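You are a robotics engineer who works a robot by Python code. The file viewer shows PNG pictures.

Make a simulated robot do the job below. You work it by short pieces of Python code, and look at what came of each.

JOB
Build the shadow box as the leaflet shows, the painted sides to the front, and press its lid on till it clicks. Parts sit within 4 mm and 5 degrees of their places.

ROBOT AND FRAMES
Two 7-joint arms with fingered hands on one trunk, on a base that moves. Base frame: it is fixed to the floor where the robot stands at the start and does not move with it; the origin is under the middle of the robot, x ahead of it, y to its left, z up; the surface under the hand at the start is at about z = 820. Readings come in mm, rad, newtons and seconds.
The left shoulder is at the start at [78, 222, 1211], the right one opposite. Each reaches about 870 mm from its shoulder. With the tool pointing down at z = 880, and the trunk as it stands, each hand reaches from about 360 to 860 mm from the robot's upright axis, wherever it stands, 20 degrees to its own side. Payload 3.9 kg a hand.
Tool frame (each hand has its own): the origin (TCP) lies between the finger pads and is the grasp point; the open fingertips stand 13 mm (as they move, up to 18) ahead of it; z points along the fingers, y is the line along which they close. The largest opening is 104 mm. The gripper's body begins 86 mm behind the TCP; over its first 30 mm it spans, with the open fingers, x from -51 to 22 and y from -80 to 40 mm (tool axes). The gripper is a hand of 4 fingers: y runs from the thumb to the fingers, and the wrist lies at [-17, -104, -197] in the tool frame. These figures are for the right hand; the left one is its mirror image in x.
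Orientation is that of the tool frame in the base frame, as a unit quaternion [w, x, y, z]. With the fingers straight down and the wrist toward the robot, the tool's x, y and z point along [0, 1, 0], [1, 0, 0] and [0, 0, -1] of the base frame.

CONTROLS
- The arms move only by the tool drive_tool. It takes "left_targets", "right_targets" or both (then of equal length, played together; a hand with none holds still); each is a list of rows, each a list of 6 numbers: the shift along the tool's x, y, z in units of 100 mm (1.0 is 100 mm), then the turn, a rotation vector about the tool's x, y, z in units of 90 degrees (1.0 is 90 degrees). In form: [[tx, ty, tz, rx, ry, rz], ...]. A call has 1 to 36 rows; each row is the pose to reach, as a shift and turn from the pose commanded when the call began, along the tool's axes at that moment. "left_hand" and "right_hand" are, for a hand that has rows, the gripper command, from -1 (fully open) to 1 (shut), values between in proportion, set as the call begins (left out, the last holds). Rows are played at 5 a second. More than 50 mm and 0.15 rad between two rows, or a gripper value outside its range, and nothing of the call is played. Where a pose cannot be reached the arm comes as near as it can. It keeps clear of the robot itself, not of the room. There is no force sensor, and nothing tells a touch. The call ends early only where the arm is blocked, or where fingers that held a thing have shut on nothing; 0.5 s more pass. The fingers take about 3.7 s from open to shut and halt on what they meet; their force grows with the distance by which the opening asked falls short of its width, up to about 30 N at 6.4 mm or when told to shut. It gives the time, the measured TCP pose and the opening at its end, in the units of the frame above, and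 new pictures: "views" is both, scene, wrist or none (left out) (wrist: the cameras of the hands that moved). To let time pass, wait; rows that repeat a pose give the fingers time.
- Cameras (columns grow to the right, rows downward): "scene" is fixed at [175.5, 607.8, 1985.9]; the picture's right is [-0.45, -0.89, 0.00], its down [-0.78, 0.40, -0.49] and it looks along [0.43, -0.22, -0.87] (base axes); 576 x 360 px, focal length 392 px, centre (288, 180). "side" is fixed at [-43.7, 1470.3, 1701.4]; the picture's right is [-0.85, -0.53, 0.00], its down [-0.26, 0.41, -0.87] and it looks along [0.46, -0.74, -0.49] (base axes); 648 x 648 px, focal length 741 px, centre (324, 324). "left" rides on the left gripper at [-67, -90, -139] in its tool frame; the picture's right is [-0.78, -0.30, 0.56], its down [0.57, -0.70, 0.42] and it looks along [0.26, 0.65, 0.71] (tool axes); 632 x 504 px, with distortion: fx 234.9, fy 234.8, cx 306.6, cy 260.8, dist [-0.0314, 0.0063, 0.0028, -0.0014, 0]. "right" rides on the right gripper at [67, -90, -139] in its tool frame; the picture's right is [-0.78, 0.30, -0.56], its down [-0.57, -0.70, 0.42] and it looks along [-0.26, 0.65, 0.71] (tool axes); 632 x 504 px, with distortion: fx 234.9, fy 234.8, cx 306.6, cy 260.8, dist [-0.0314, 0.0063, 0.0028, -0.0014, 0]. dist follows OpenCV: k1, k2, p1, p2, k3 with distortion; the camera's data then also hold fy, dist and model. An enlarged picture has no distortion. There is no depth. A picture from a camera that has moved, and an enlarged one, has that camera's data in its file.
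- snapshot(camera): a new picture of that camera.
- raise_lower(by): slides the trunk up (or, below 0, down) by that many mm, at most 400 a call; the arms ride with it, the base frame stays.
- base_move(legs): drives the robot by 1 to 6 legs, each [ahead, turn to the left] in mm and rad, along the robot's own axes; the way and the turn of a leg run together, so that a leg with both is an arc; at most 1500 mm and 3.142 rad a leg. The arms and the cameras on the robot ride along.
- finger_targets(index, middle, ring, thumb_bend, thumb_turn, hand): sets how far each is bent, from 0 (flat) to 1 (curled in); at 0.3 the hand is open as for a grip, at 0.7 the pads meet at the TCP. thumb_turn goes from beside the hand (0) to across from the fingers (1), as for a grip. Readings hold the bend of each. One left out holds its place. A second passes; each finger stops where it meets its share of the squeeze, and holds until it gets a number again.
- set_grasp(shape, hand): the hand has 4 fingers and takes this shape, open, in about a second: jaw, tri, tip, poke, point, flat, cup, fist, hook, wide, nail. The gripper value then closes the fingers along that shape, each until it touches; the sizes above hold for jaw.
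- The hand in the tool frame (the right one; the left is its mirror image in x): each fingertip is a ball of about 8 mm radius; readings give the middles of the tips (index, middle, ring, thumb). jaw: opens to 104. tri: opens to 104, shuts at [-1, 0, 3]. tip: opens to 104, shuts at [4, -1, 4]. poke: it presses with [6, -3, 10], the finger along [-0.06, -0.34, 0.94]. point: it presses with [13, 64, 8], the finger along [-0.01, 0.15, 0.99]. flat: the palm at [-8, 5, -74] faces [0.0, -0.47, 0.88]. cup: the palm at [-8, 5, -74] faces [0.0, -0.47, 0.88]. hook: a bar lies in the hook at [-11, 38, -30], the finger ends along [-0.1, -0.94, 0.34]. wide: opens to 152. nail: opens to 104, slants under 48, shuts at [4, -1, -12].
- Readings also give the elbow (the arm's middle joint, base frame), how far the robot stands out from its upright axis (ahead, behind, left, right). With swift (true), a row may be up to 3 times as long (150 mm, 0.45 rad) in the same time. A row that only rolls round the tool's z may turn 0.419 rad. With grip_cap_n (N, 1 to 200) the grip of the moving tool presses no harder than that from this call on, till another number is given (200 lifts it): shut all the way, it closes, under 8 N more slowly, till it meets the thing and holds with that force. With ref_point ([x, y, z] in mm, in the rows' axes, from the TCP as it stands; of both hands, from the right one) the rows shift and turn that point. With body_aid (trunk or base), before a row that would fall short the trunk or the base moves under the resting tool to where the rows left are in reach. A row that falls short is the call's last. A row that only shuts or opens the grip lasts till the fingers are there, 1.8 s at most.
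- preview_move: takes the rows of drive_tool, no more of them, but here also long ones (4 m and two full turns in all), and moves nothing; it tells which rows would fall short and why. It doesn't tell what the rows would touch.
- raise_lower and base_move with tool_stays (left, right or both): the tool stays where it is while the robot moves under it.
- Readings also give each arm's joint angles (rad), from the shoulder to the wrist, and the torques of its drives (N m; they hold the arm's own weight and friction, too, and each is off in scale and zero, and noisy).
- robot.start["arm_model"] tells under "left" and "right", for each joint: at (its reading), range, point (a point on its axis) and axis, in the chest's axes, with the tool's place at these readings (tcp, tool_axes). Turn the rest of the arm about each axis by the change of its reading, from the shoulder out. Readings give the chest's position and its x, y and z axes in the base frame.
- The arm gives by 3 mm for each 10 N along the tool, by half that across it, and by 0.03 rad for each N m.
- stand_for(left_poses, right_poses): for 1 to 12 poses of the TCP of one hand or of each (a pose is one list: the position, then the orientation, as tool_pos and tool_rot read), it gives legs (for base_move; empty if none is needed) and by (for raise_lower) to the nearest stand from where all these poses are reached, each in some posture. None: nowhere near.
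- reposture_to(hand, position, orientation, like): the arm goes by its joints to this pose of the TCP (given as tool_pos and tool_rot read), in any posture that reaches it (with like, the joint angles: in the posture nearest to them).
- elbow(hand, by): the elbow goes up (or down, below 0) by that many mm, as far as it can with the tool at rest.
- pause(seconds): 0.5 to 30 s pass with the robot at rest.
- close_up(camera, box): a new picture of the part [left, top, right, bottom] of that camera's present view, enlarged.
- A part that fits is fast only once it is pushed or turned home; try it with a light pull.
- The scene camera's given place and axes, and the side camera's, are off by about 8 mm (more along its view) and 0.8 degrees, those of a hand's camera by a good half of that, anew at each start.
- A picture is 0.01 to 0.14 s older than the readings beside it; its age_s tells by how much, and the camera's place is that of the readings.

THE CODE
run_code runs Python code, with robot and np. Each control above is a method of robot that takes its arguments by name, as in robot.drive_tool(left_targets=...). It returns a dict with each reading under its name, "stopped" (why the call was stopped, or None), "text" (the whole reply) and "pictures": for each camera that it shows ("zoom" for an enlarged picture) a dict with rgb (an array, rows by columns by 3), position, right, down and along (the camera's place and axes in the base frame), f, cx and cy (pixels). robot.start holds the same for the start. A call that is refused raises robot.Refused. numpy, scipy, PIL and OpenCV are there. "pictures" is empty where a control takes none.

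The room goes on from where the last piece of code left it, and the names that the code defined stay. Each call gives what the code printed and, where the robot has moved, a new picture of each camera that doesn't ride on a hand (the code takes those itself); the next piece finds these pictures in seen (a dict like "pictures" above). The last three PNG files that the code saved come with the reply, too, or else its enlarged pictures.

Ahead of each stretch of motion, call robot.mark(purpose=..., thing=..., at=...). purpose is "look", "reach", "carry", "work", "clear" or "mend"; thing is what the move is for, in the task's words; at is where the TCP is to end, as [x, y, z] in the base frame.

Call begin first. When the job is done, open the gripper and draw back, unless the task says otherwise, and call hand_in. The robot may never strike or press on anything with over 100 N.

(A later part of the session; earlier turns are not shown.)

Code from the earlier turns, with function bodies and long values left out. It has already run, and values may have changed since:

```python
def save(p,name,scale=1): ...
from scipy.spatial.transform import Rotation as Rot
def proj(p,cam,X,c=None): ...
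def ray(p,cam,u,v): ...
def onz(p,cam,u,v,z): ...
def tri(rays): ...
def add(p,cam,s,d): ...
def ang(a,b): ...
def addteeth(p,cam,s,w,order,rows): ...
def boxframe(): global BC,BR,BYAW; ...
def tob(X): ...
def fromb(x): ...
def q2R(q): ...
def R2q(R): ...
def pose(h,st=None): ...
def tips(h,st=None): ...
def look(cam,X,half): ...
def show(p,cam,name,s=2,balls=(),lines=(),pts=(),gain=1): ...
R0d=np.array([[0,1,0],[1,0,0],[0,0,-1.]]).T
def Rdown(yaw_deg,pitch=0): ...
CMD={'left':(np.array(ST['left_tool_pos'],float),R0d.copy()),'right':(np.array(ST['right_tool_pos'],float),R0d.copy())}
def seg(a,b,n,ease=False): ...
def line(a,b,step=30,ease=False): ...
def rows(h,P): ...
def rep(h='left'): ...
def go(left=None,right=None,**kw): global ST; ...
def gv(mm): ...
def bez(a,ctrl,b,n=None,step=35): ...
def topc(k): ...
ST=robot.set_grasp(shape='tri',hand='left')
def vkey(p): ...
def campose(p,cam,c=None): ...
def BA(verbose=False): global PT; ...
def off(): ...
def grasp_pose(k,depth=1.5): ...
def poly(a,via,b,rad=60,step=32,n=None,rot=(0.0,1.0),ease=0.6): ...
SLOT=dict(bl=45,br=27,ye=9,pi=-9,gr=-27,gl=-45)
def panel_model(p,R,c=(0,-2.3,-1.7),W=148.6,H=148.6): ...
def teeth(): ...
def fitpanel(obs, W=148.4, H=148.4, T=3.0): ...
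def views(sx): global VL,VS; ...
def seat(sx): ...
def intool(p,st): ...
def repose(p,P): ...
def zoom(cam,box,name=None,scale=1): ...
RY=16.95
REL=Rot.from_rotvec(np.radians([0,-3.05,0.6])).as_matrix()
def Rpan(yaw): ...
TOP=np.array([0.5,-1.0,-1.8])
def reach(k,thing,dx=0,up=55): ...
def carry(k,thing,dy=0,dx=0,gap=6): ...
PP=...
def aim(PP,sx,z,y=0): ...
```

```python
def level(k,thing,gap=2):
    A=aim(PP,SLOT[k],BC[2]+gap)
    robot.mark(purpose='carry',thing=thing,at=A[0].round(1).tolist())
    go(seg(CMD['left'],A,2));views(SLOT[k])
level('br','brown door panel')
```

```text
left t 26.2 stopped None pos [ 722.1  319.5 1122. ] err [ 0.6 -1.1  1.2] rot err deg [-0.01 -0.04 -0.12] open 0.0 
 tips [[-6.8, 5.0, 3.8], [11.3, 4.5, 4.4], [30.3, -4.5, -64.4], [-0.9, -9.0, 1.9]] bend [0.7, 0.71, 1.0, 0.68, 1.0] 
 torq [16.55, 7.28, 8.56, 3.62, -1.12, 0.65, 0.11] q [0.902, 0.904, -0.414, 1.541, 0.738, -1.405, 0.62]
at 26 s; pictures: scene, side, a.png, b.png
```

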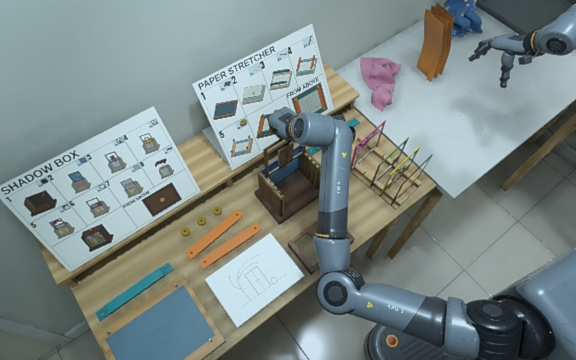

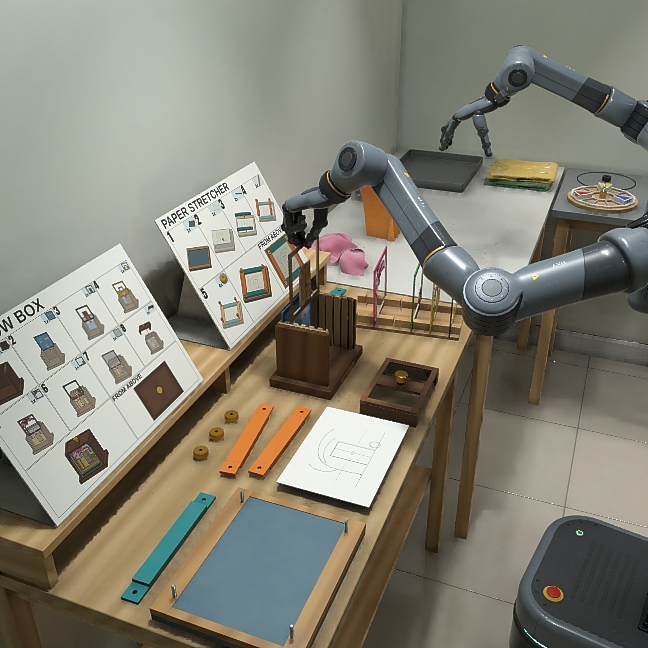

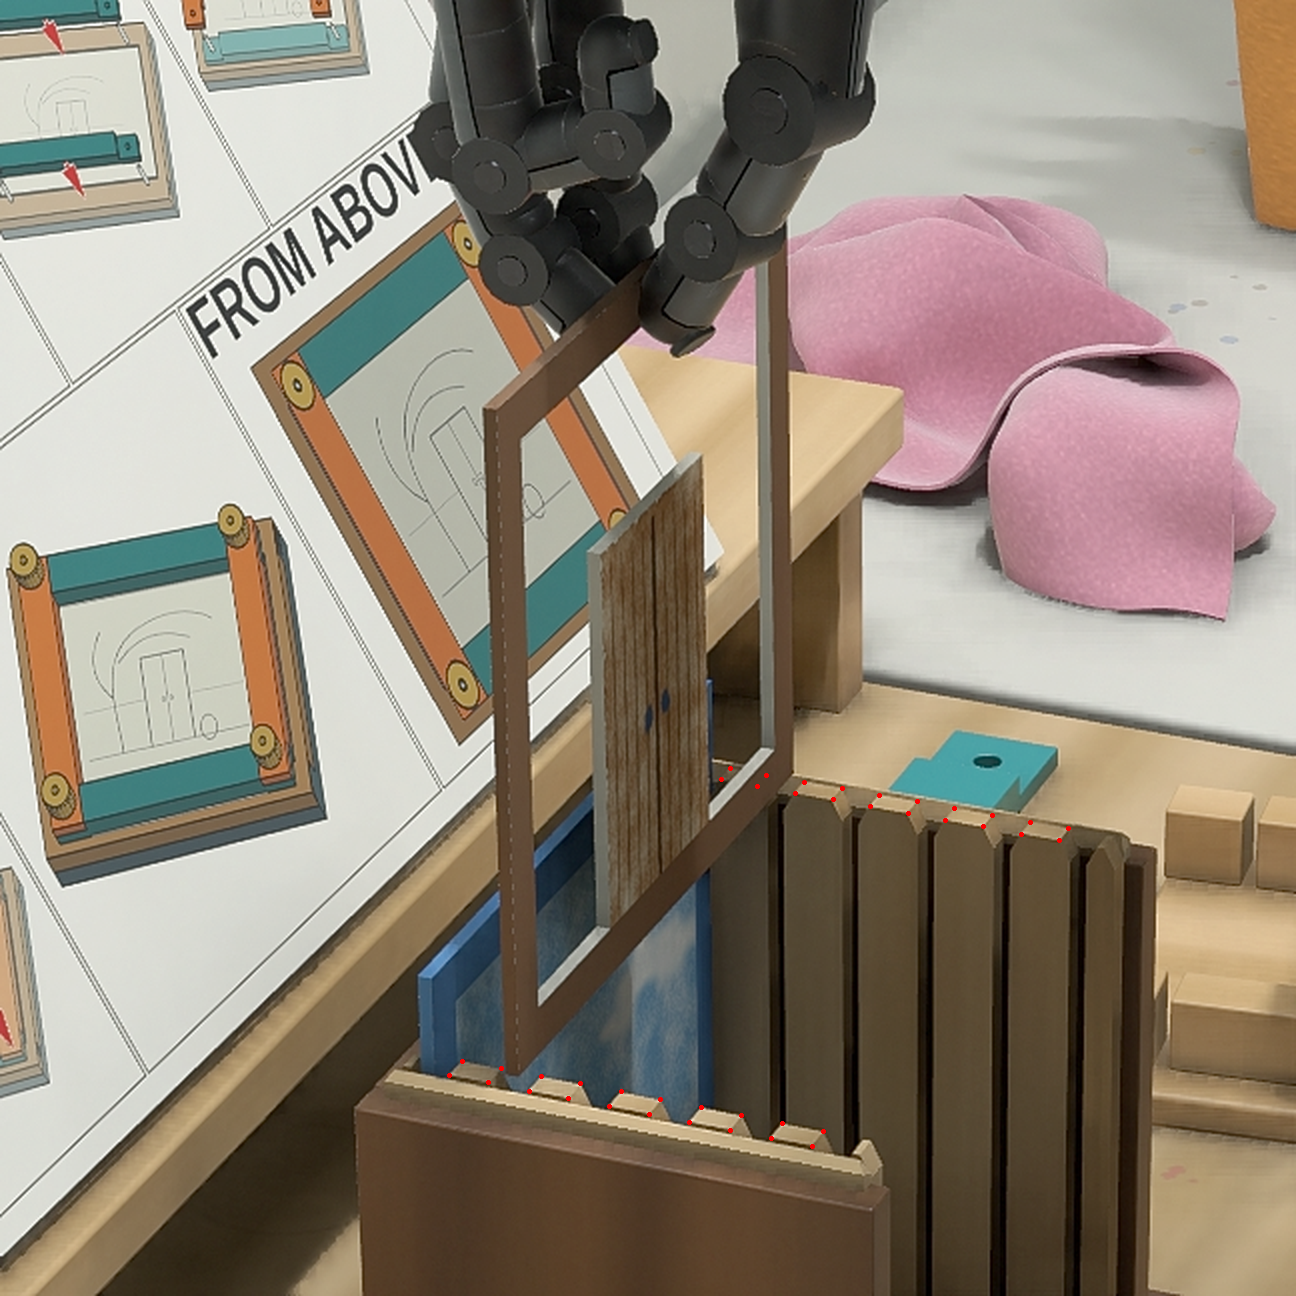

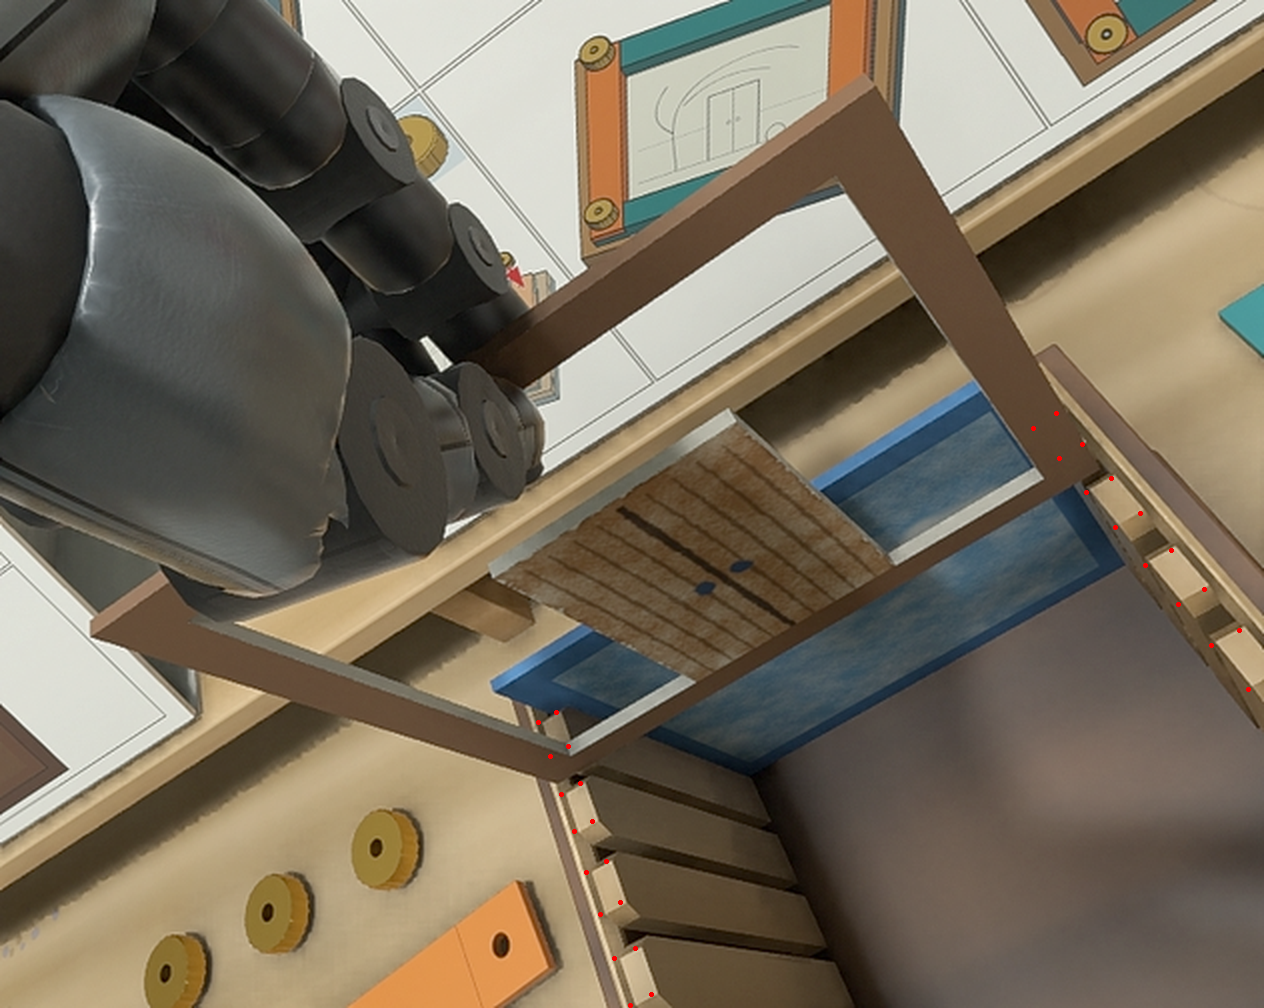

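```python
PP=fitpanel([(VS,'side',2,dict(TL=(496,411),BL=(519,1074),BR=(793,771))),(VL,'left',2,dict(TL=(91,638),TR=(876,88),BR=(1099,469),BL=(559,784)))])
FLOOR=842.9
def insert(k,thing,above=11):
    o,R=PP;f=tob(o);e=np.degrees(Rot.from_matrix(BR.T@R).as_rotvec())
    A=aim(PP,SLOT[k],f[2]);D=f[2]-(FLOOR+above)
    assert abs(f[0]-SLOT[k])<2 and abs(f[1])<2 and np.abs(e).max()<1.3,(f,e)
    A=(A[0]*0.7+0.3*CMD['left'][0],seg(CMD['left'],A,10)[6][1])
    robot.mark(purpose='carry',thing=thing,at=(A[0]-[0,0,D]).round(1).tolist())
    go([(A[0]-[0,0,D*u],A[1]) for u in (.025,.065,.12,.21,.34,.49,.64,.77,.88,.96,1)])
    views(SLOT[k])
insert('br','brown door panel')
```

```text
foot (box frame) [ 26.18  -0.11 972.95] rot deg [-0.05  0.18 -0.1 ] res [ 1.7 -0.2  1.   0.8  0.9  0.6  0.1 -0.9 -1.   0.3 -0.1 -0.2 -0.9 -1.6]
top in tool [ 0.3 -1.6 -0.7] foot in tool [  2.2 -19.7 147.7]
left t 28.7 stopped None pos [ 722.7  320.3 1002.9] err [ 1.  -0.4  1.1] rot err deg [-0.16  0.15 -0.2 ] open 0.0 
 tips [[-6.8, 5.0, 3.8], [11.3, 4.5, 4.4], [30.3, -4.5, -64.4], [-0.1, -8.7, 2.4]] bend [0.7, 0.71, 1.0, 0.69, 1.0] 
 torq [15.32, 7.58, 8.57, 4.45, -1.18, 0.74, 0.08] q [0.709, 0.864, -0.48, 1.545, 0.621, -1.199, 0.679]
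at 29 s; pictures: scene, side, a.png, b.png
```

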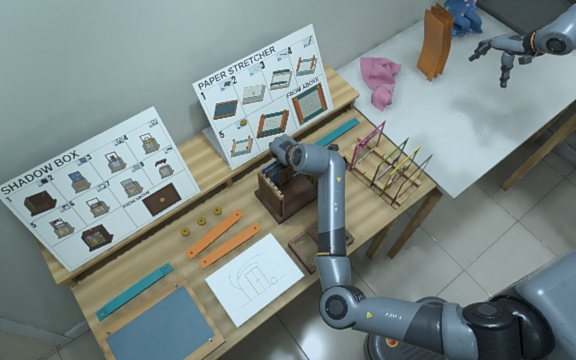

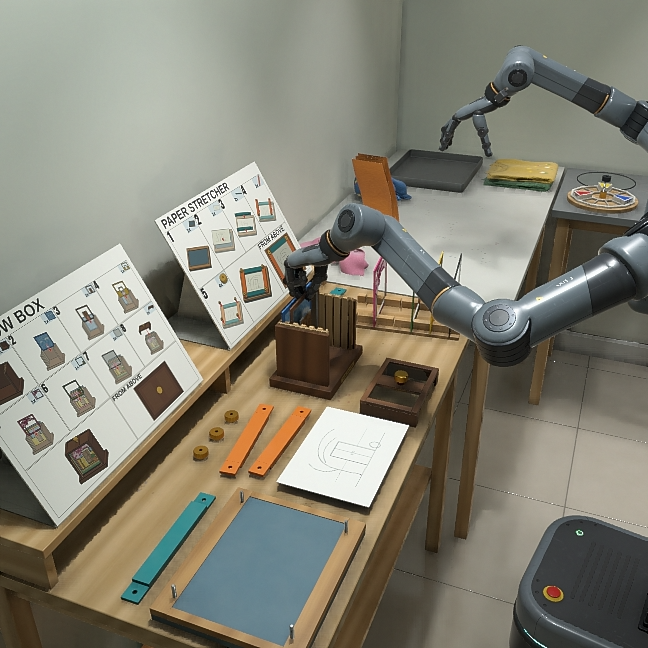

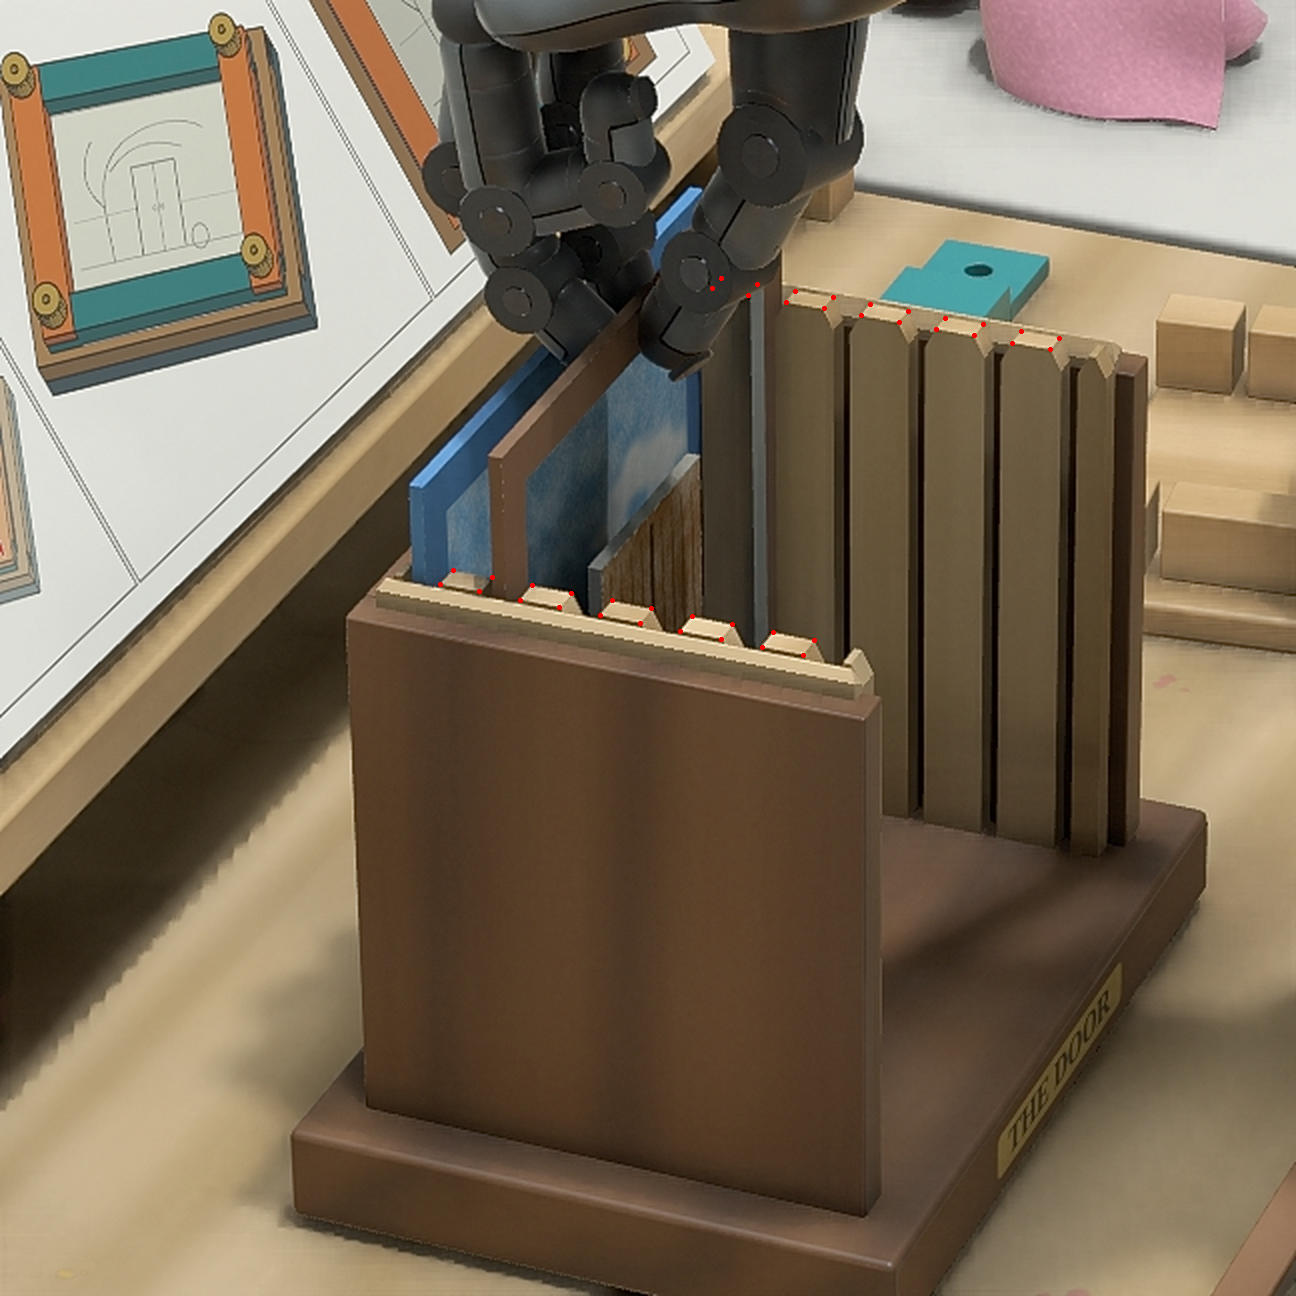

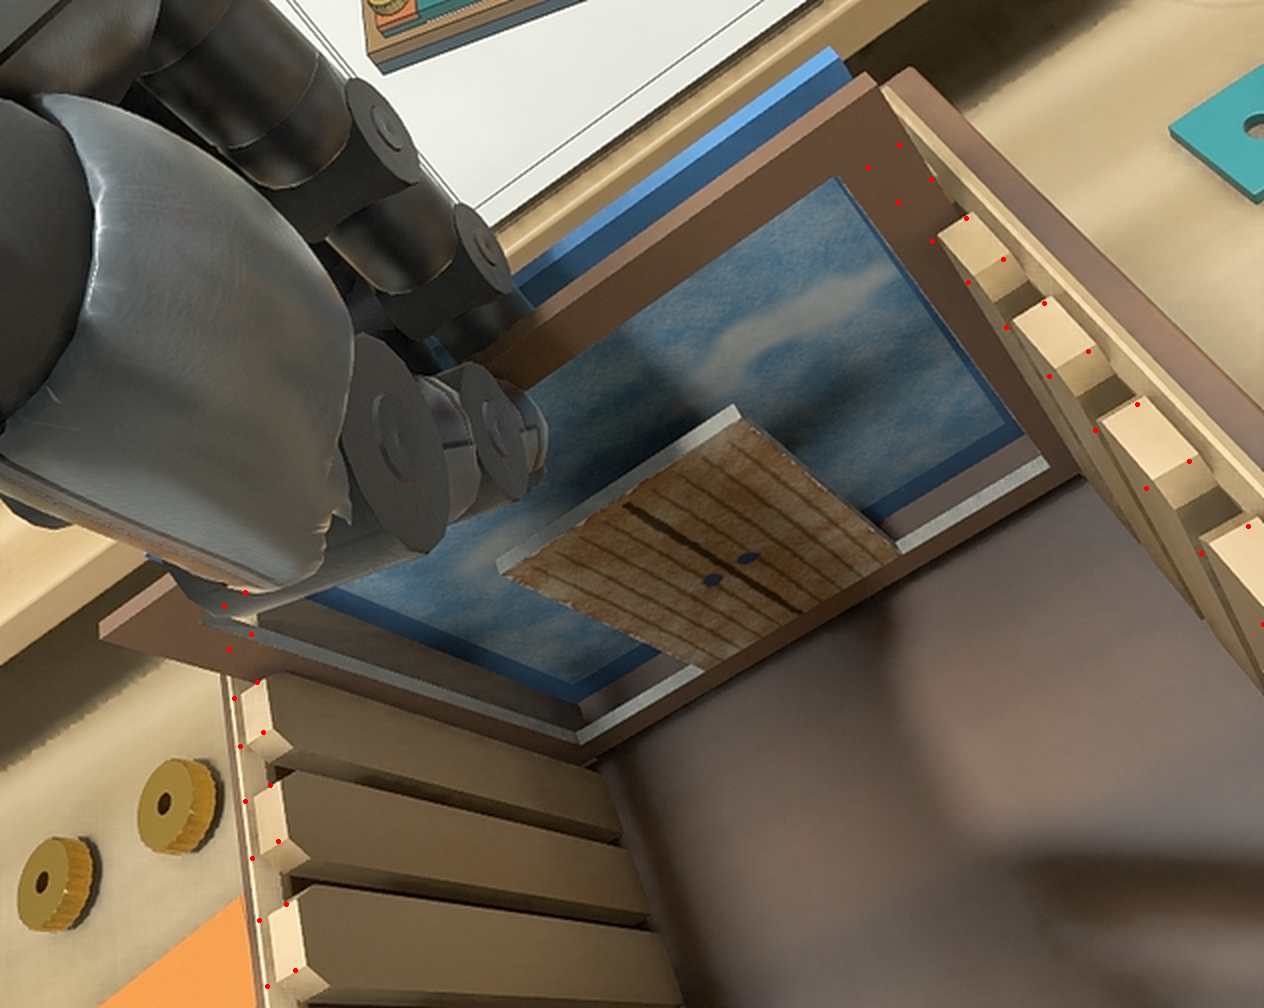

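```python
def release(k,thing):
    global ST
    robot.mark(purpose='clear',thing=thing,at=CMD['left'][0].round(1).tolist())
    ST=robot.finger_targets(thumb_bend=0.61,hand='left');rep()
    F=look('side',fromb([0,0,940]),60);show(F,'side','c.png',1.5,pts=sum([seat(s) for s in SLOT.values() if s>=SLOT[k]],[])+teeth(),gain=1.3)
release('br','brown door panel')
BR_END=CMD['left'];print(np.degrees(Rot.from_matrix(BR.T@BR_END[1]@R0d.T).as_rotvec()))
```

```text
left t 29.8 stopped None pos [ 722.4  320.7 1003. ] err [0.7 0.  1.2] rot err deg [-0.07  0.07 -0.19] open 10.2 
 tips [[-7.5, 4.1, 3.4], [11.3, 4.5, 4.4], [30.3, -4.5, -64.4], [2.2, -20.9, 2.0]] bend [0.68, 0.71, 1.0, 0.6, 1.0] 
 torq [15.08, 6.81, 7.88, 4.04, -0.85, 0.11, 0.01] q [0.71, 0.864, -0.478, 1.543, 0.621, -1.197, 0.679]
[-0.86044899 -6.84231696 -2.04182259]
at 30 s; pictures: scene, side, c.png
```

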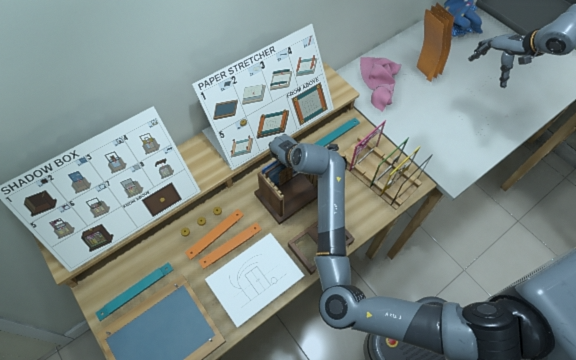

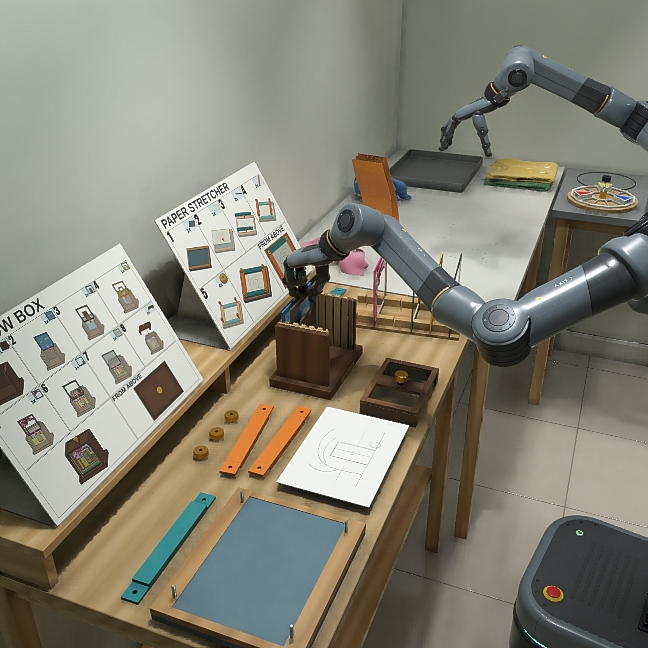

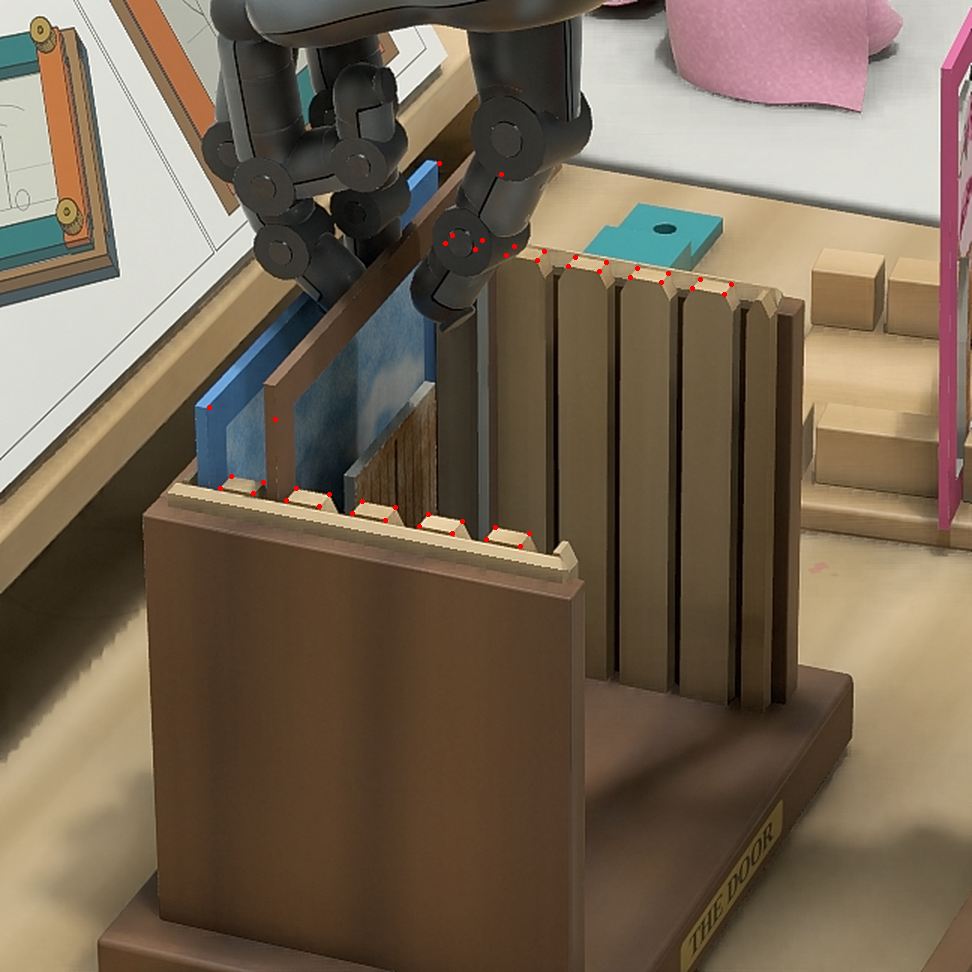

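```python
c,Rc=CMD['left']
robot.mark(purpose='clear',thing='brown door panel',at=(c+[0,0,20]).round(1).tolist())
go([(c+[0,0,3],Rc),(c+[0,0,10],Rc),(c+[0,0,20],Rc)],left_hand=gv(22))
def check(k):
    F=look('side',fromb([0,0,940]),60);show(F,'side','c.png',1.5,pts=sum([seat(s) for s in SLOT.values() if s>=SLOT[k]],[])+teeth(),gain=1.3)
check('br')
```

```text
left t 30.7 stopped None pos [ 721.4  318.1 1022.5] err [-0.3 -2.6  0.7] rot err deg [-0.07  0.07 -0.19] open 21.4 
 tips [[-7.7, 19.0, 3.4], [11.2, 19.2, 4.0], [29.9, -7.2, -53.2], [-0.5, -18.5, 2.0]] bend [0.61, 0.61, 0.95, 0.62, 1.0] 
 torq [15.33, 7.82, 8.7, 4.02, -1.18, 0.68, 0.08] q [0.737, 0.871, -0.468, 1.555, 0.641, -1.236, 0.674]
at 31 s; pictures: scene, side, c.png
```

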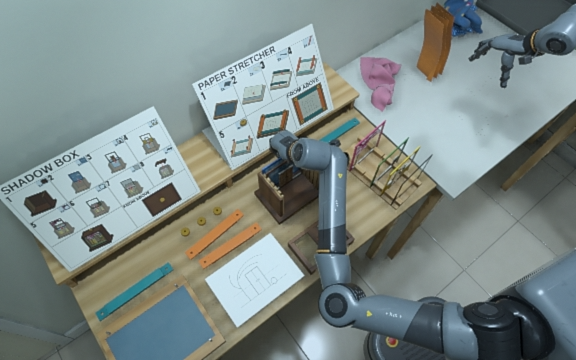

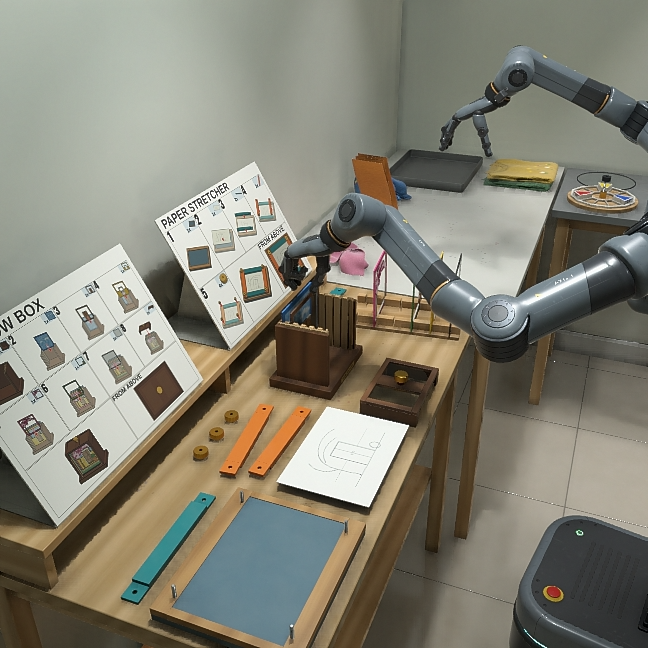

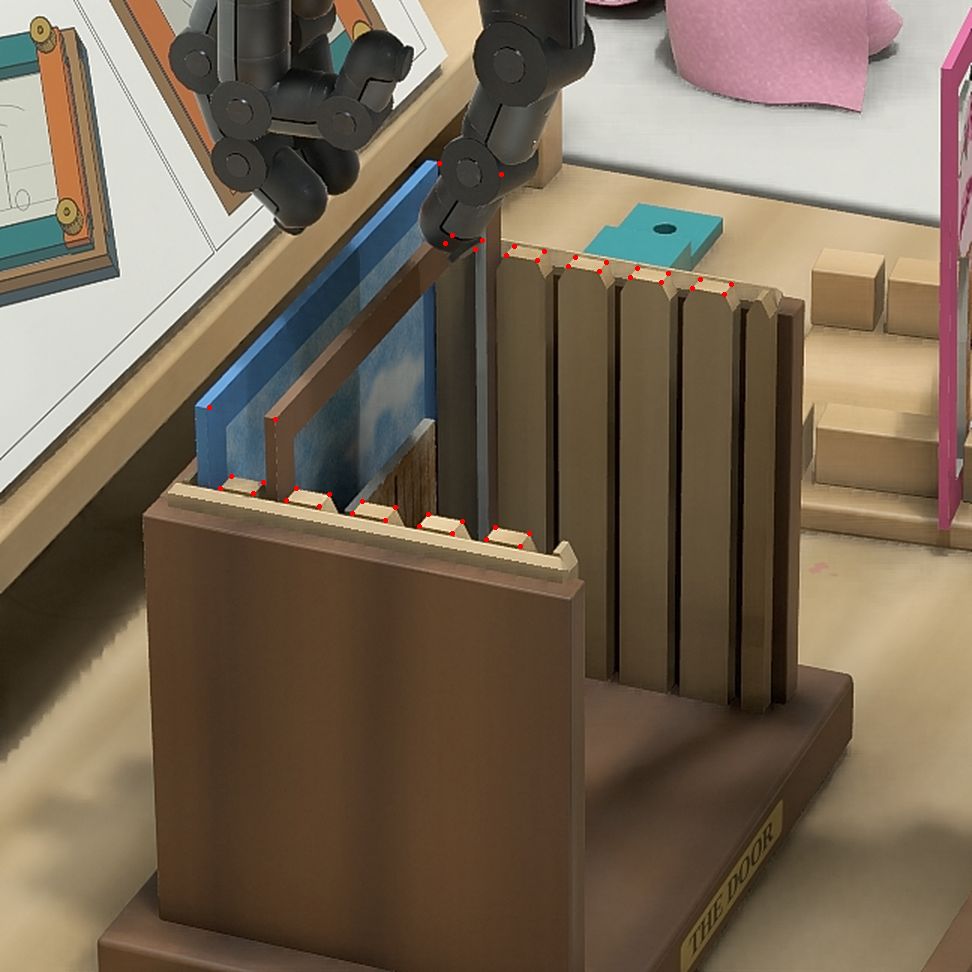

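```python
REL=Rot.from_rotvec(np.radians([-0.3,-5.0,-0.7])).as_matrix()
TOP=np.array([1.0,-1.3,-1.8])
def reach(k,thing,dx=0,opening=False):
    R=Rpan(RY);g=topc(k)-R@TOP+dx*np.array([np.cos(np.radians(RY)),np.sin(np.radians(RY)),0])
    c=CMD['left'][0];zt=1048
    P=poly(CMD['left'],[[c[0],c[1],zt],[g[0],g[1],zt-5]],(g,R),rad=[35,45],step=28,rot=(0.15,0.8),ease=0.9)
    t=robot.preview_move(left_targets=rows('left',P))['text']
    if not t.startswith('every row'): print(t);return
    robot.mark(purpose='reach',thing=thing,at=g.round(1).tolist())
    if go(P): return
    global FG
    FG=look('left',g+[0,-20,-20],110);show(FG,'left','b.png',1.5,pts=[PT[k+'TL'],PT[k+'TR']],gain=1.6)
    F=look('side',g+[0,0,-30],54);show(F,'side','a.png',1.5,pts=[PT[k+'TL'],PT[k+'TR']],gain=1.6)
    print(ST['left_elbow'])
reach('ye','yellow wall panel')
```

```text
left t 34.3 stopped None pos [567.2 -11.7 978.6] err [0.4 1.2 1.5] rot err deg [-0.11 -0.05 -0.06] open 21.4 
 tips [[-7.7, 19.0, 3.4], [11.2, 19.2, 4.0], [29.9, -7.2, -53.2], [-0.5, -18.5, 2.0]] bend [0.61, 0.61, 0.95, 0.62, 1.0] 
 torq [13.2, -0.58, 7.55, 4.28, -1.35, 0.21, 0.1] q [0.853, 0.377, -0.981, 1.854, 0.201, -1.831, 1.445]
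[314.4, 269.5, 1045.4]
at 34 s; pictures: scene, side, b.png, a.png
```

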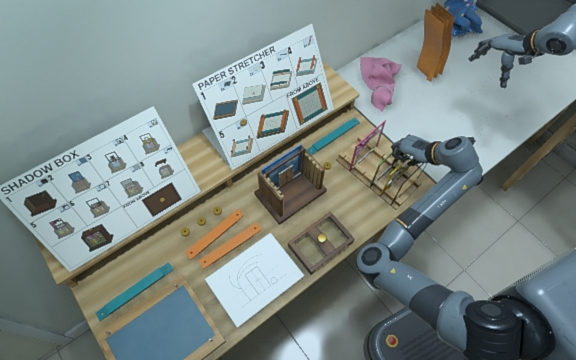

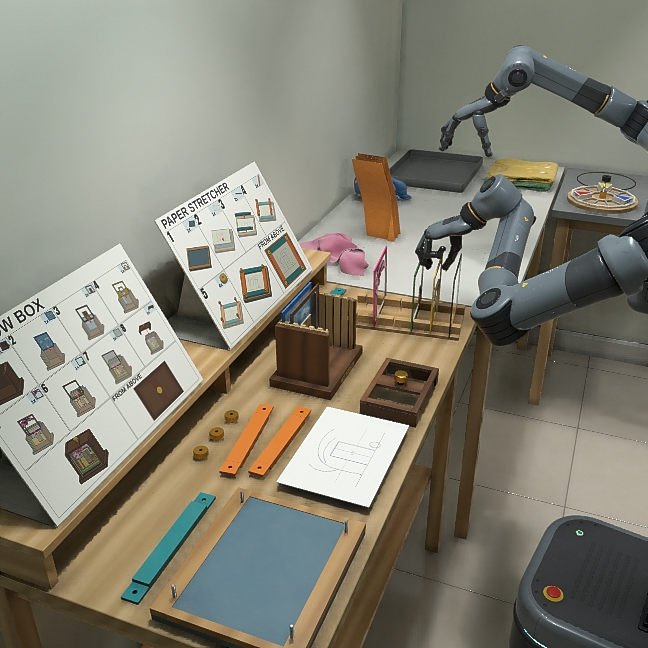

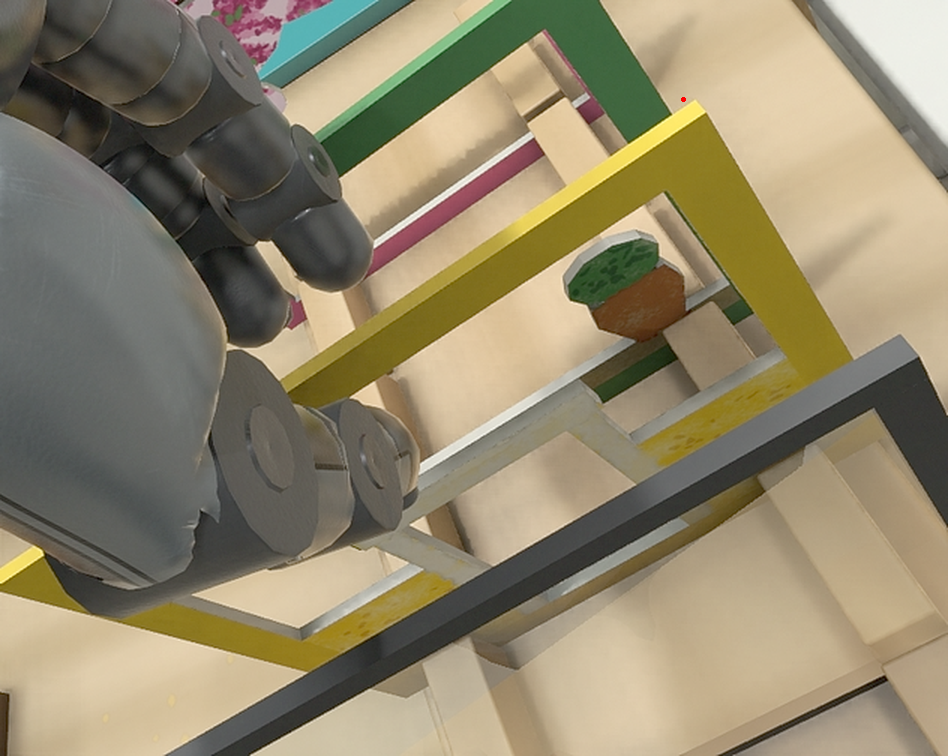

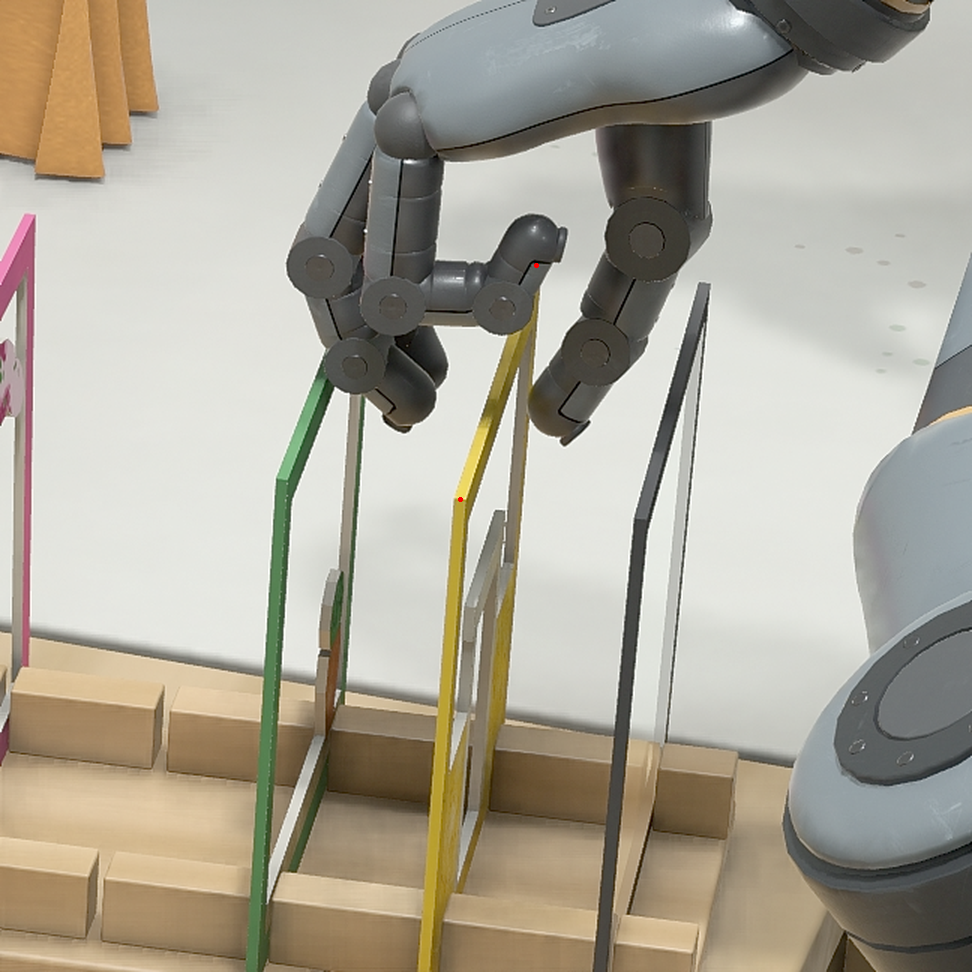

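```python
def carrypath(k,dy=0,dx=0,gap=6,via=None):
    R=Rpan(np.degrees(BYAW));h=fromb([SLOT[k]+dx,dy,BC[2]+gap+149.6])-R@TOP
    c=CMD['left'][0]
    return poly(CMD['left'],(via or [[c[0],c[1],1156]])+[[h[0],h[1],1156]],(h,R),rad=[32]*(len(via) if via else 1)+[40],step=28,rot=(0.33,0.85),ease=0.85)
P=carrypath('ye')
print(np.array([p for p,_ in P]).round().tolist())
print(robot.preview_move(left_targets=rows('left',P))['text'])
c=CMD['left'][0];u=np.array([-np.sin(np.radians(RY)),np.cos(np.radians(RY)),0])
P2_=carrypath('ye',via=[c+[0,0,55],np.r_[(c+u*110)[:2],1156]])
print(np.array([p for p,_ in P2_]).round().tolist())
print(robot.preview_move(left_targets=rows('left',P2_))['text'])
```

```text
[[567.0, -13.0, 984.0], [567.0, -13.0, 998.0], [567.0, -13.0, 1017.0], [567.0, -13.0, 1041.0], [567.0, -13.0, 1069.0], [567.0, -13.0, 1101.0], [567.0, -12.0, 1135.0], [577.0, 13.0, 1156.0], [592.0, 47.0, 1156.0], [607.0, 83.0, 1156.0], [622.0, 118.0, 1156.0], [636.0, 153.0, 1156.0], [651.0, 187.0, 1156.0], [664.0, 218.0, 1156.0], [676.0, 247.0, 1156.0], [687.0, 273.0, 1156.0], [696.0, 295.0, 1154.0], [702.0, 310.0, 1144.0], [704.0, 315.0, 1132.0], [705.0, 316.0, 1124.0]]
every row is in reach
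left fingertips at the last pose, as now bent (base frame): [[725.0, 311.0, 1123.0], [722.0, 329.0, 1122.0], [688.0, 343.0, 1178.0], [686.0, 312.0, 1120.0]]
[[567.0, -13.0, 985.0], [567.0, -13.0, 999.0], [566.0, -11.0, 1018.0], [564.0, -3.0, 1041.0], [559.0, 14.0, 1064.0], [552.0, 34.0, 1088.0], [546.0, 56.0, 1114.0], [539.0, 80.0, 1141.0], [550.0, 112.0, 1156.0], [573.0, 143.0, 1156.0], [596.0, 173.0, 1156.0], [618.0, 202.0, 1156.0], [639.0, 230.0, 1156.0], [659.0, 255.0, 1156.0], [676.0, 278.0, 1156.0], [691.0, 297.0, 1154.0], [701.0, 311.0, 1144.0], [704.0, 315.0, 1132.0], [705.0, 316.0, 1124.0]]
every row is in reach
left fingertips at the last pose, as now bent (base frame): [[725.0, 311.0, 1123.0], [722.0, 329.0, 1122.0], [688.0, 343.0, 1178.0], [686.0, 312.0, 1120.0]]
at 34 s; pictures: scene, side
```

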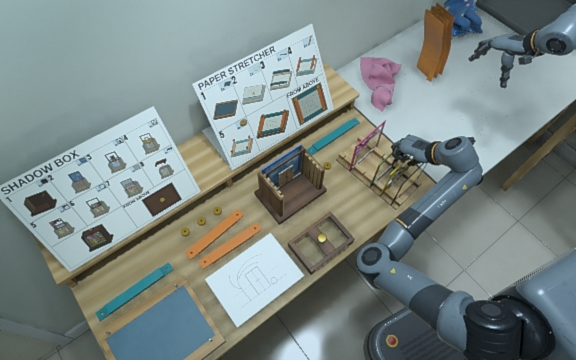

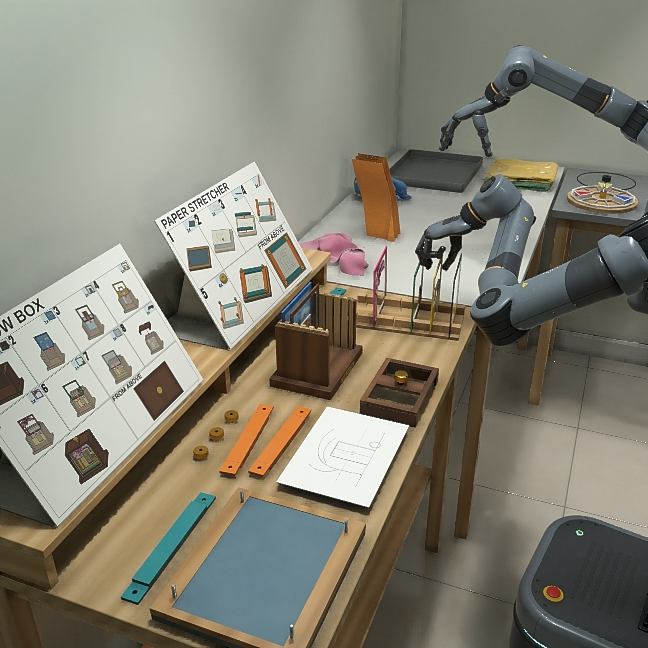

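```python
def carry(k,thing,**kw):
    P=carrypath(k,**kw)
    t=robot.preview_move(left_targets=rows('left',P))['text']
    if not t.startswith('every row'): print(t);return
    if go([CMD['left']],left_hand=1,grip_cap_n=12): return
    robot.mark(purpose='carry',thing=thing,at=P[-1][0].round(1).tolist())
    go(P);views(SLOT[k])
carry('ye','yellow wall panel',dy=0.5)
```

```text
left t 35.6 stopped None pos [567.  -12.1 978.6] err [0.2 0.8 1.5] rot err deg [-0.1  -0.05 -0.22] open 0.0 
 tips [[-7.5, 7.5, 2.9], [10.9, 7.7, 3.4], [29.4, -7.2, -55.9], [-0.5, -7.3, 3.4]] bend [0.7, 0.7, 0.96, 0.7, 1.0] 
 torq [13.3, -0.12, 7.49, 4.36, -1.43, 0.23, 0.09] q [0.853, 0.377, -0.981, 1.854, 0.201, -1.833, 1.443]
left t 40.0 stopped None pos [ 704.4  315.  1125.5] err [-0.2 -1.2  1.1] rot err deg [-0.07 -0.1   0.24] open 0.0 
 tips [[-7.5, 7.5, 2.9], [10.9, 7.7, 3.4], [30.7, -3.7, -64.6], [-0.7, -7.0, 3.5]] bend [0.7, 0.7, 1.0, 0.7, 1.0] 
 torq [15.35, 7.41, 10.08, 0.45, -1.33, 0.67, 0.1] q [1.077, 1.196, -0.794, 1.646, 0.998, -1.274, 0.848]
at 40 s; pictures: scene, side, a.png, b.png
```

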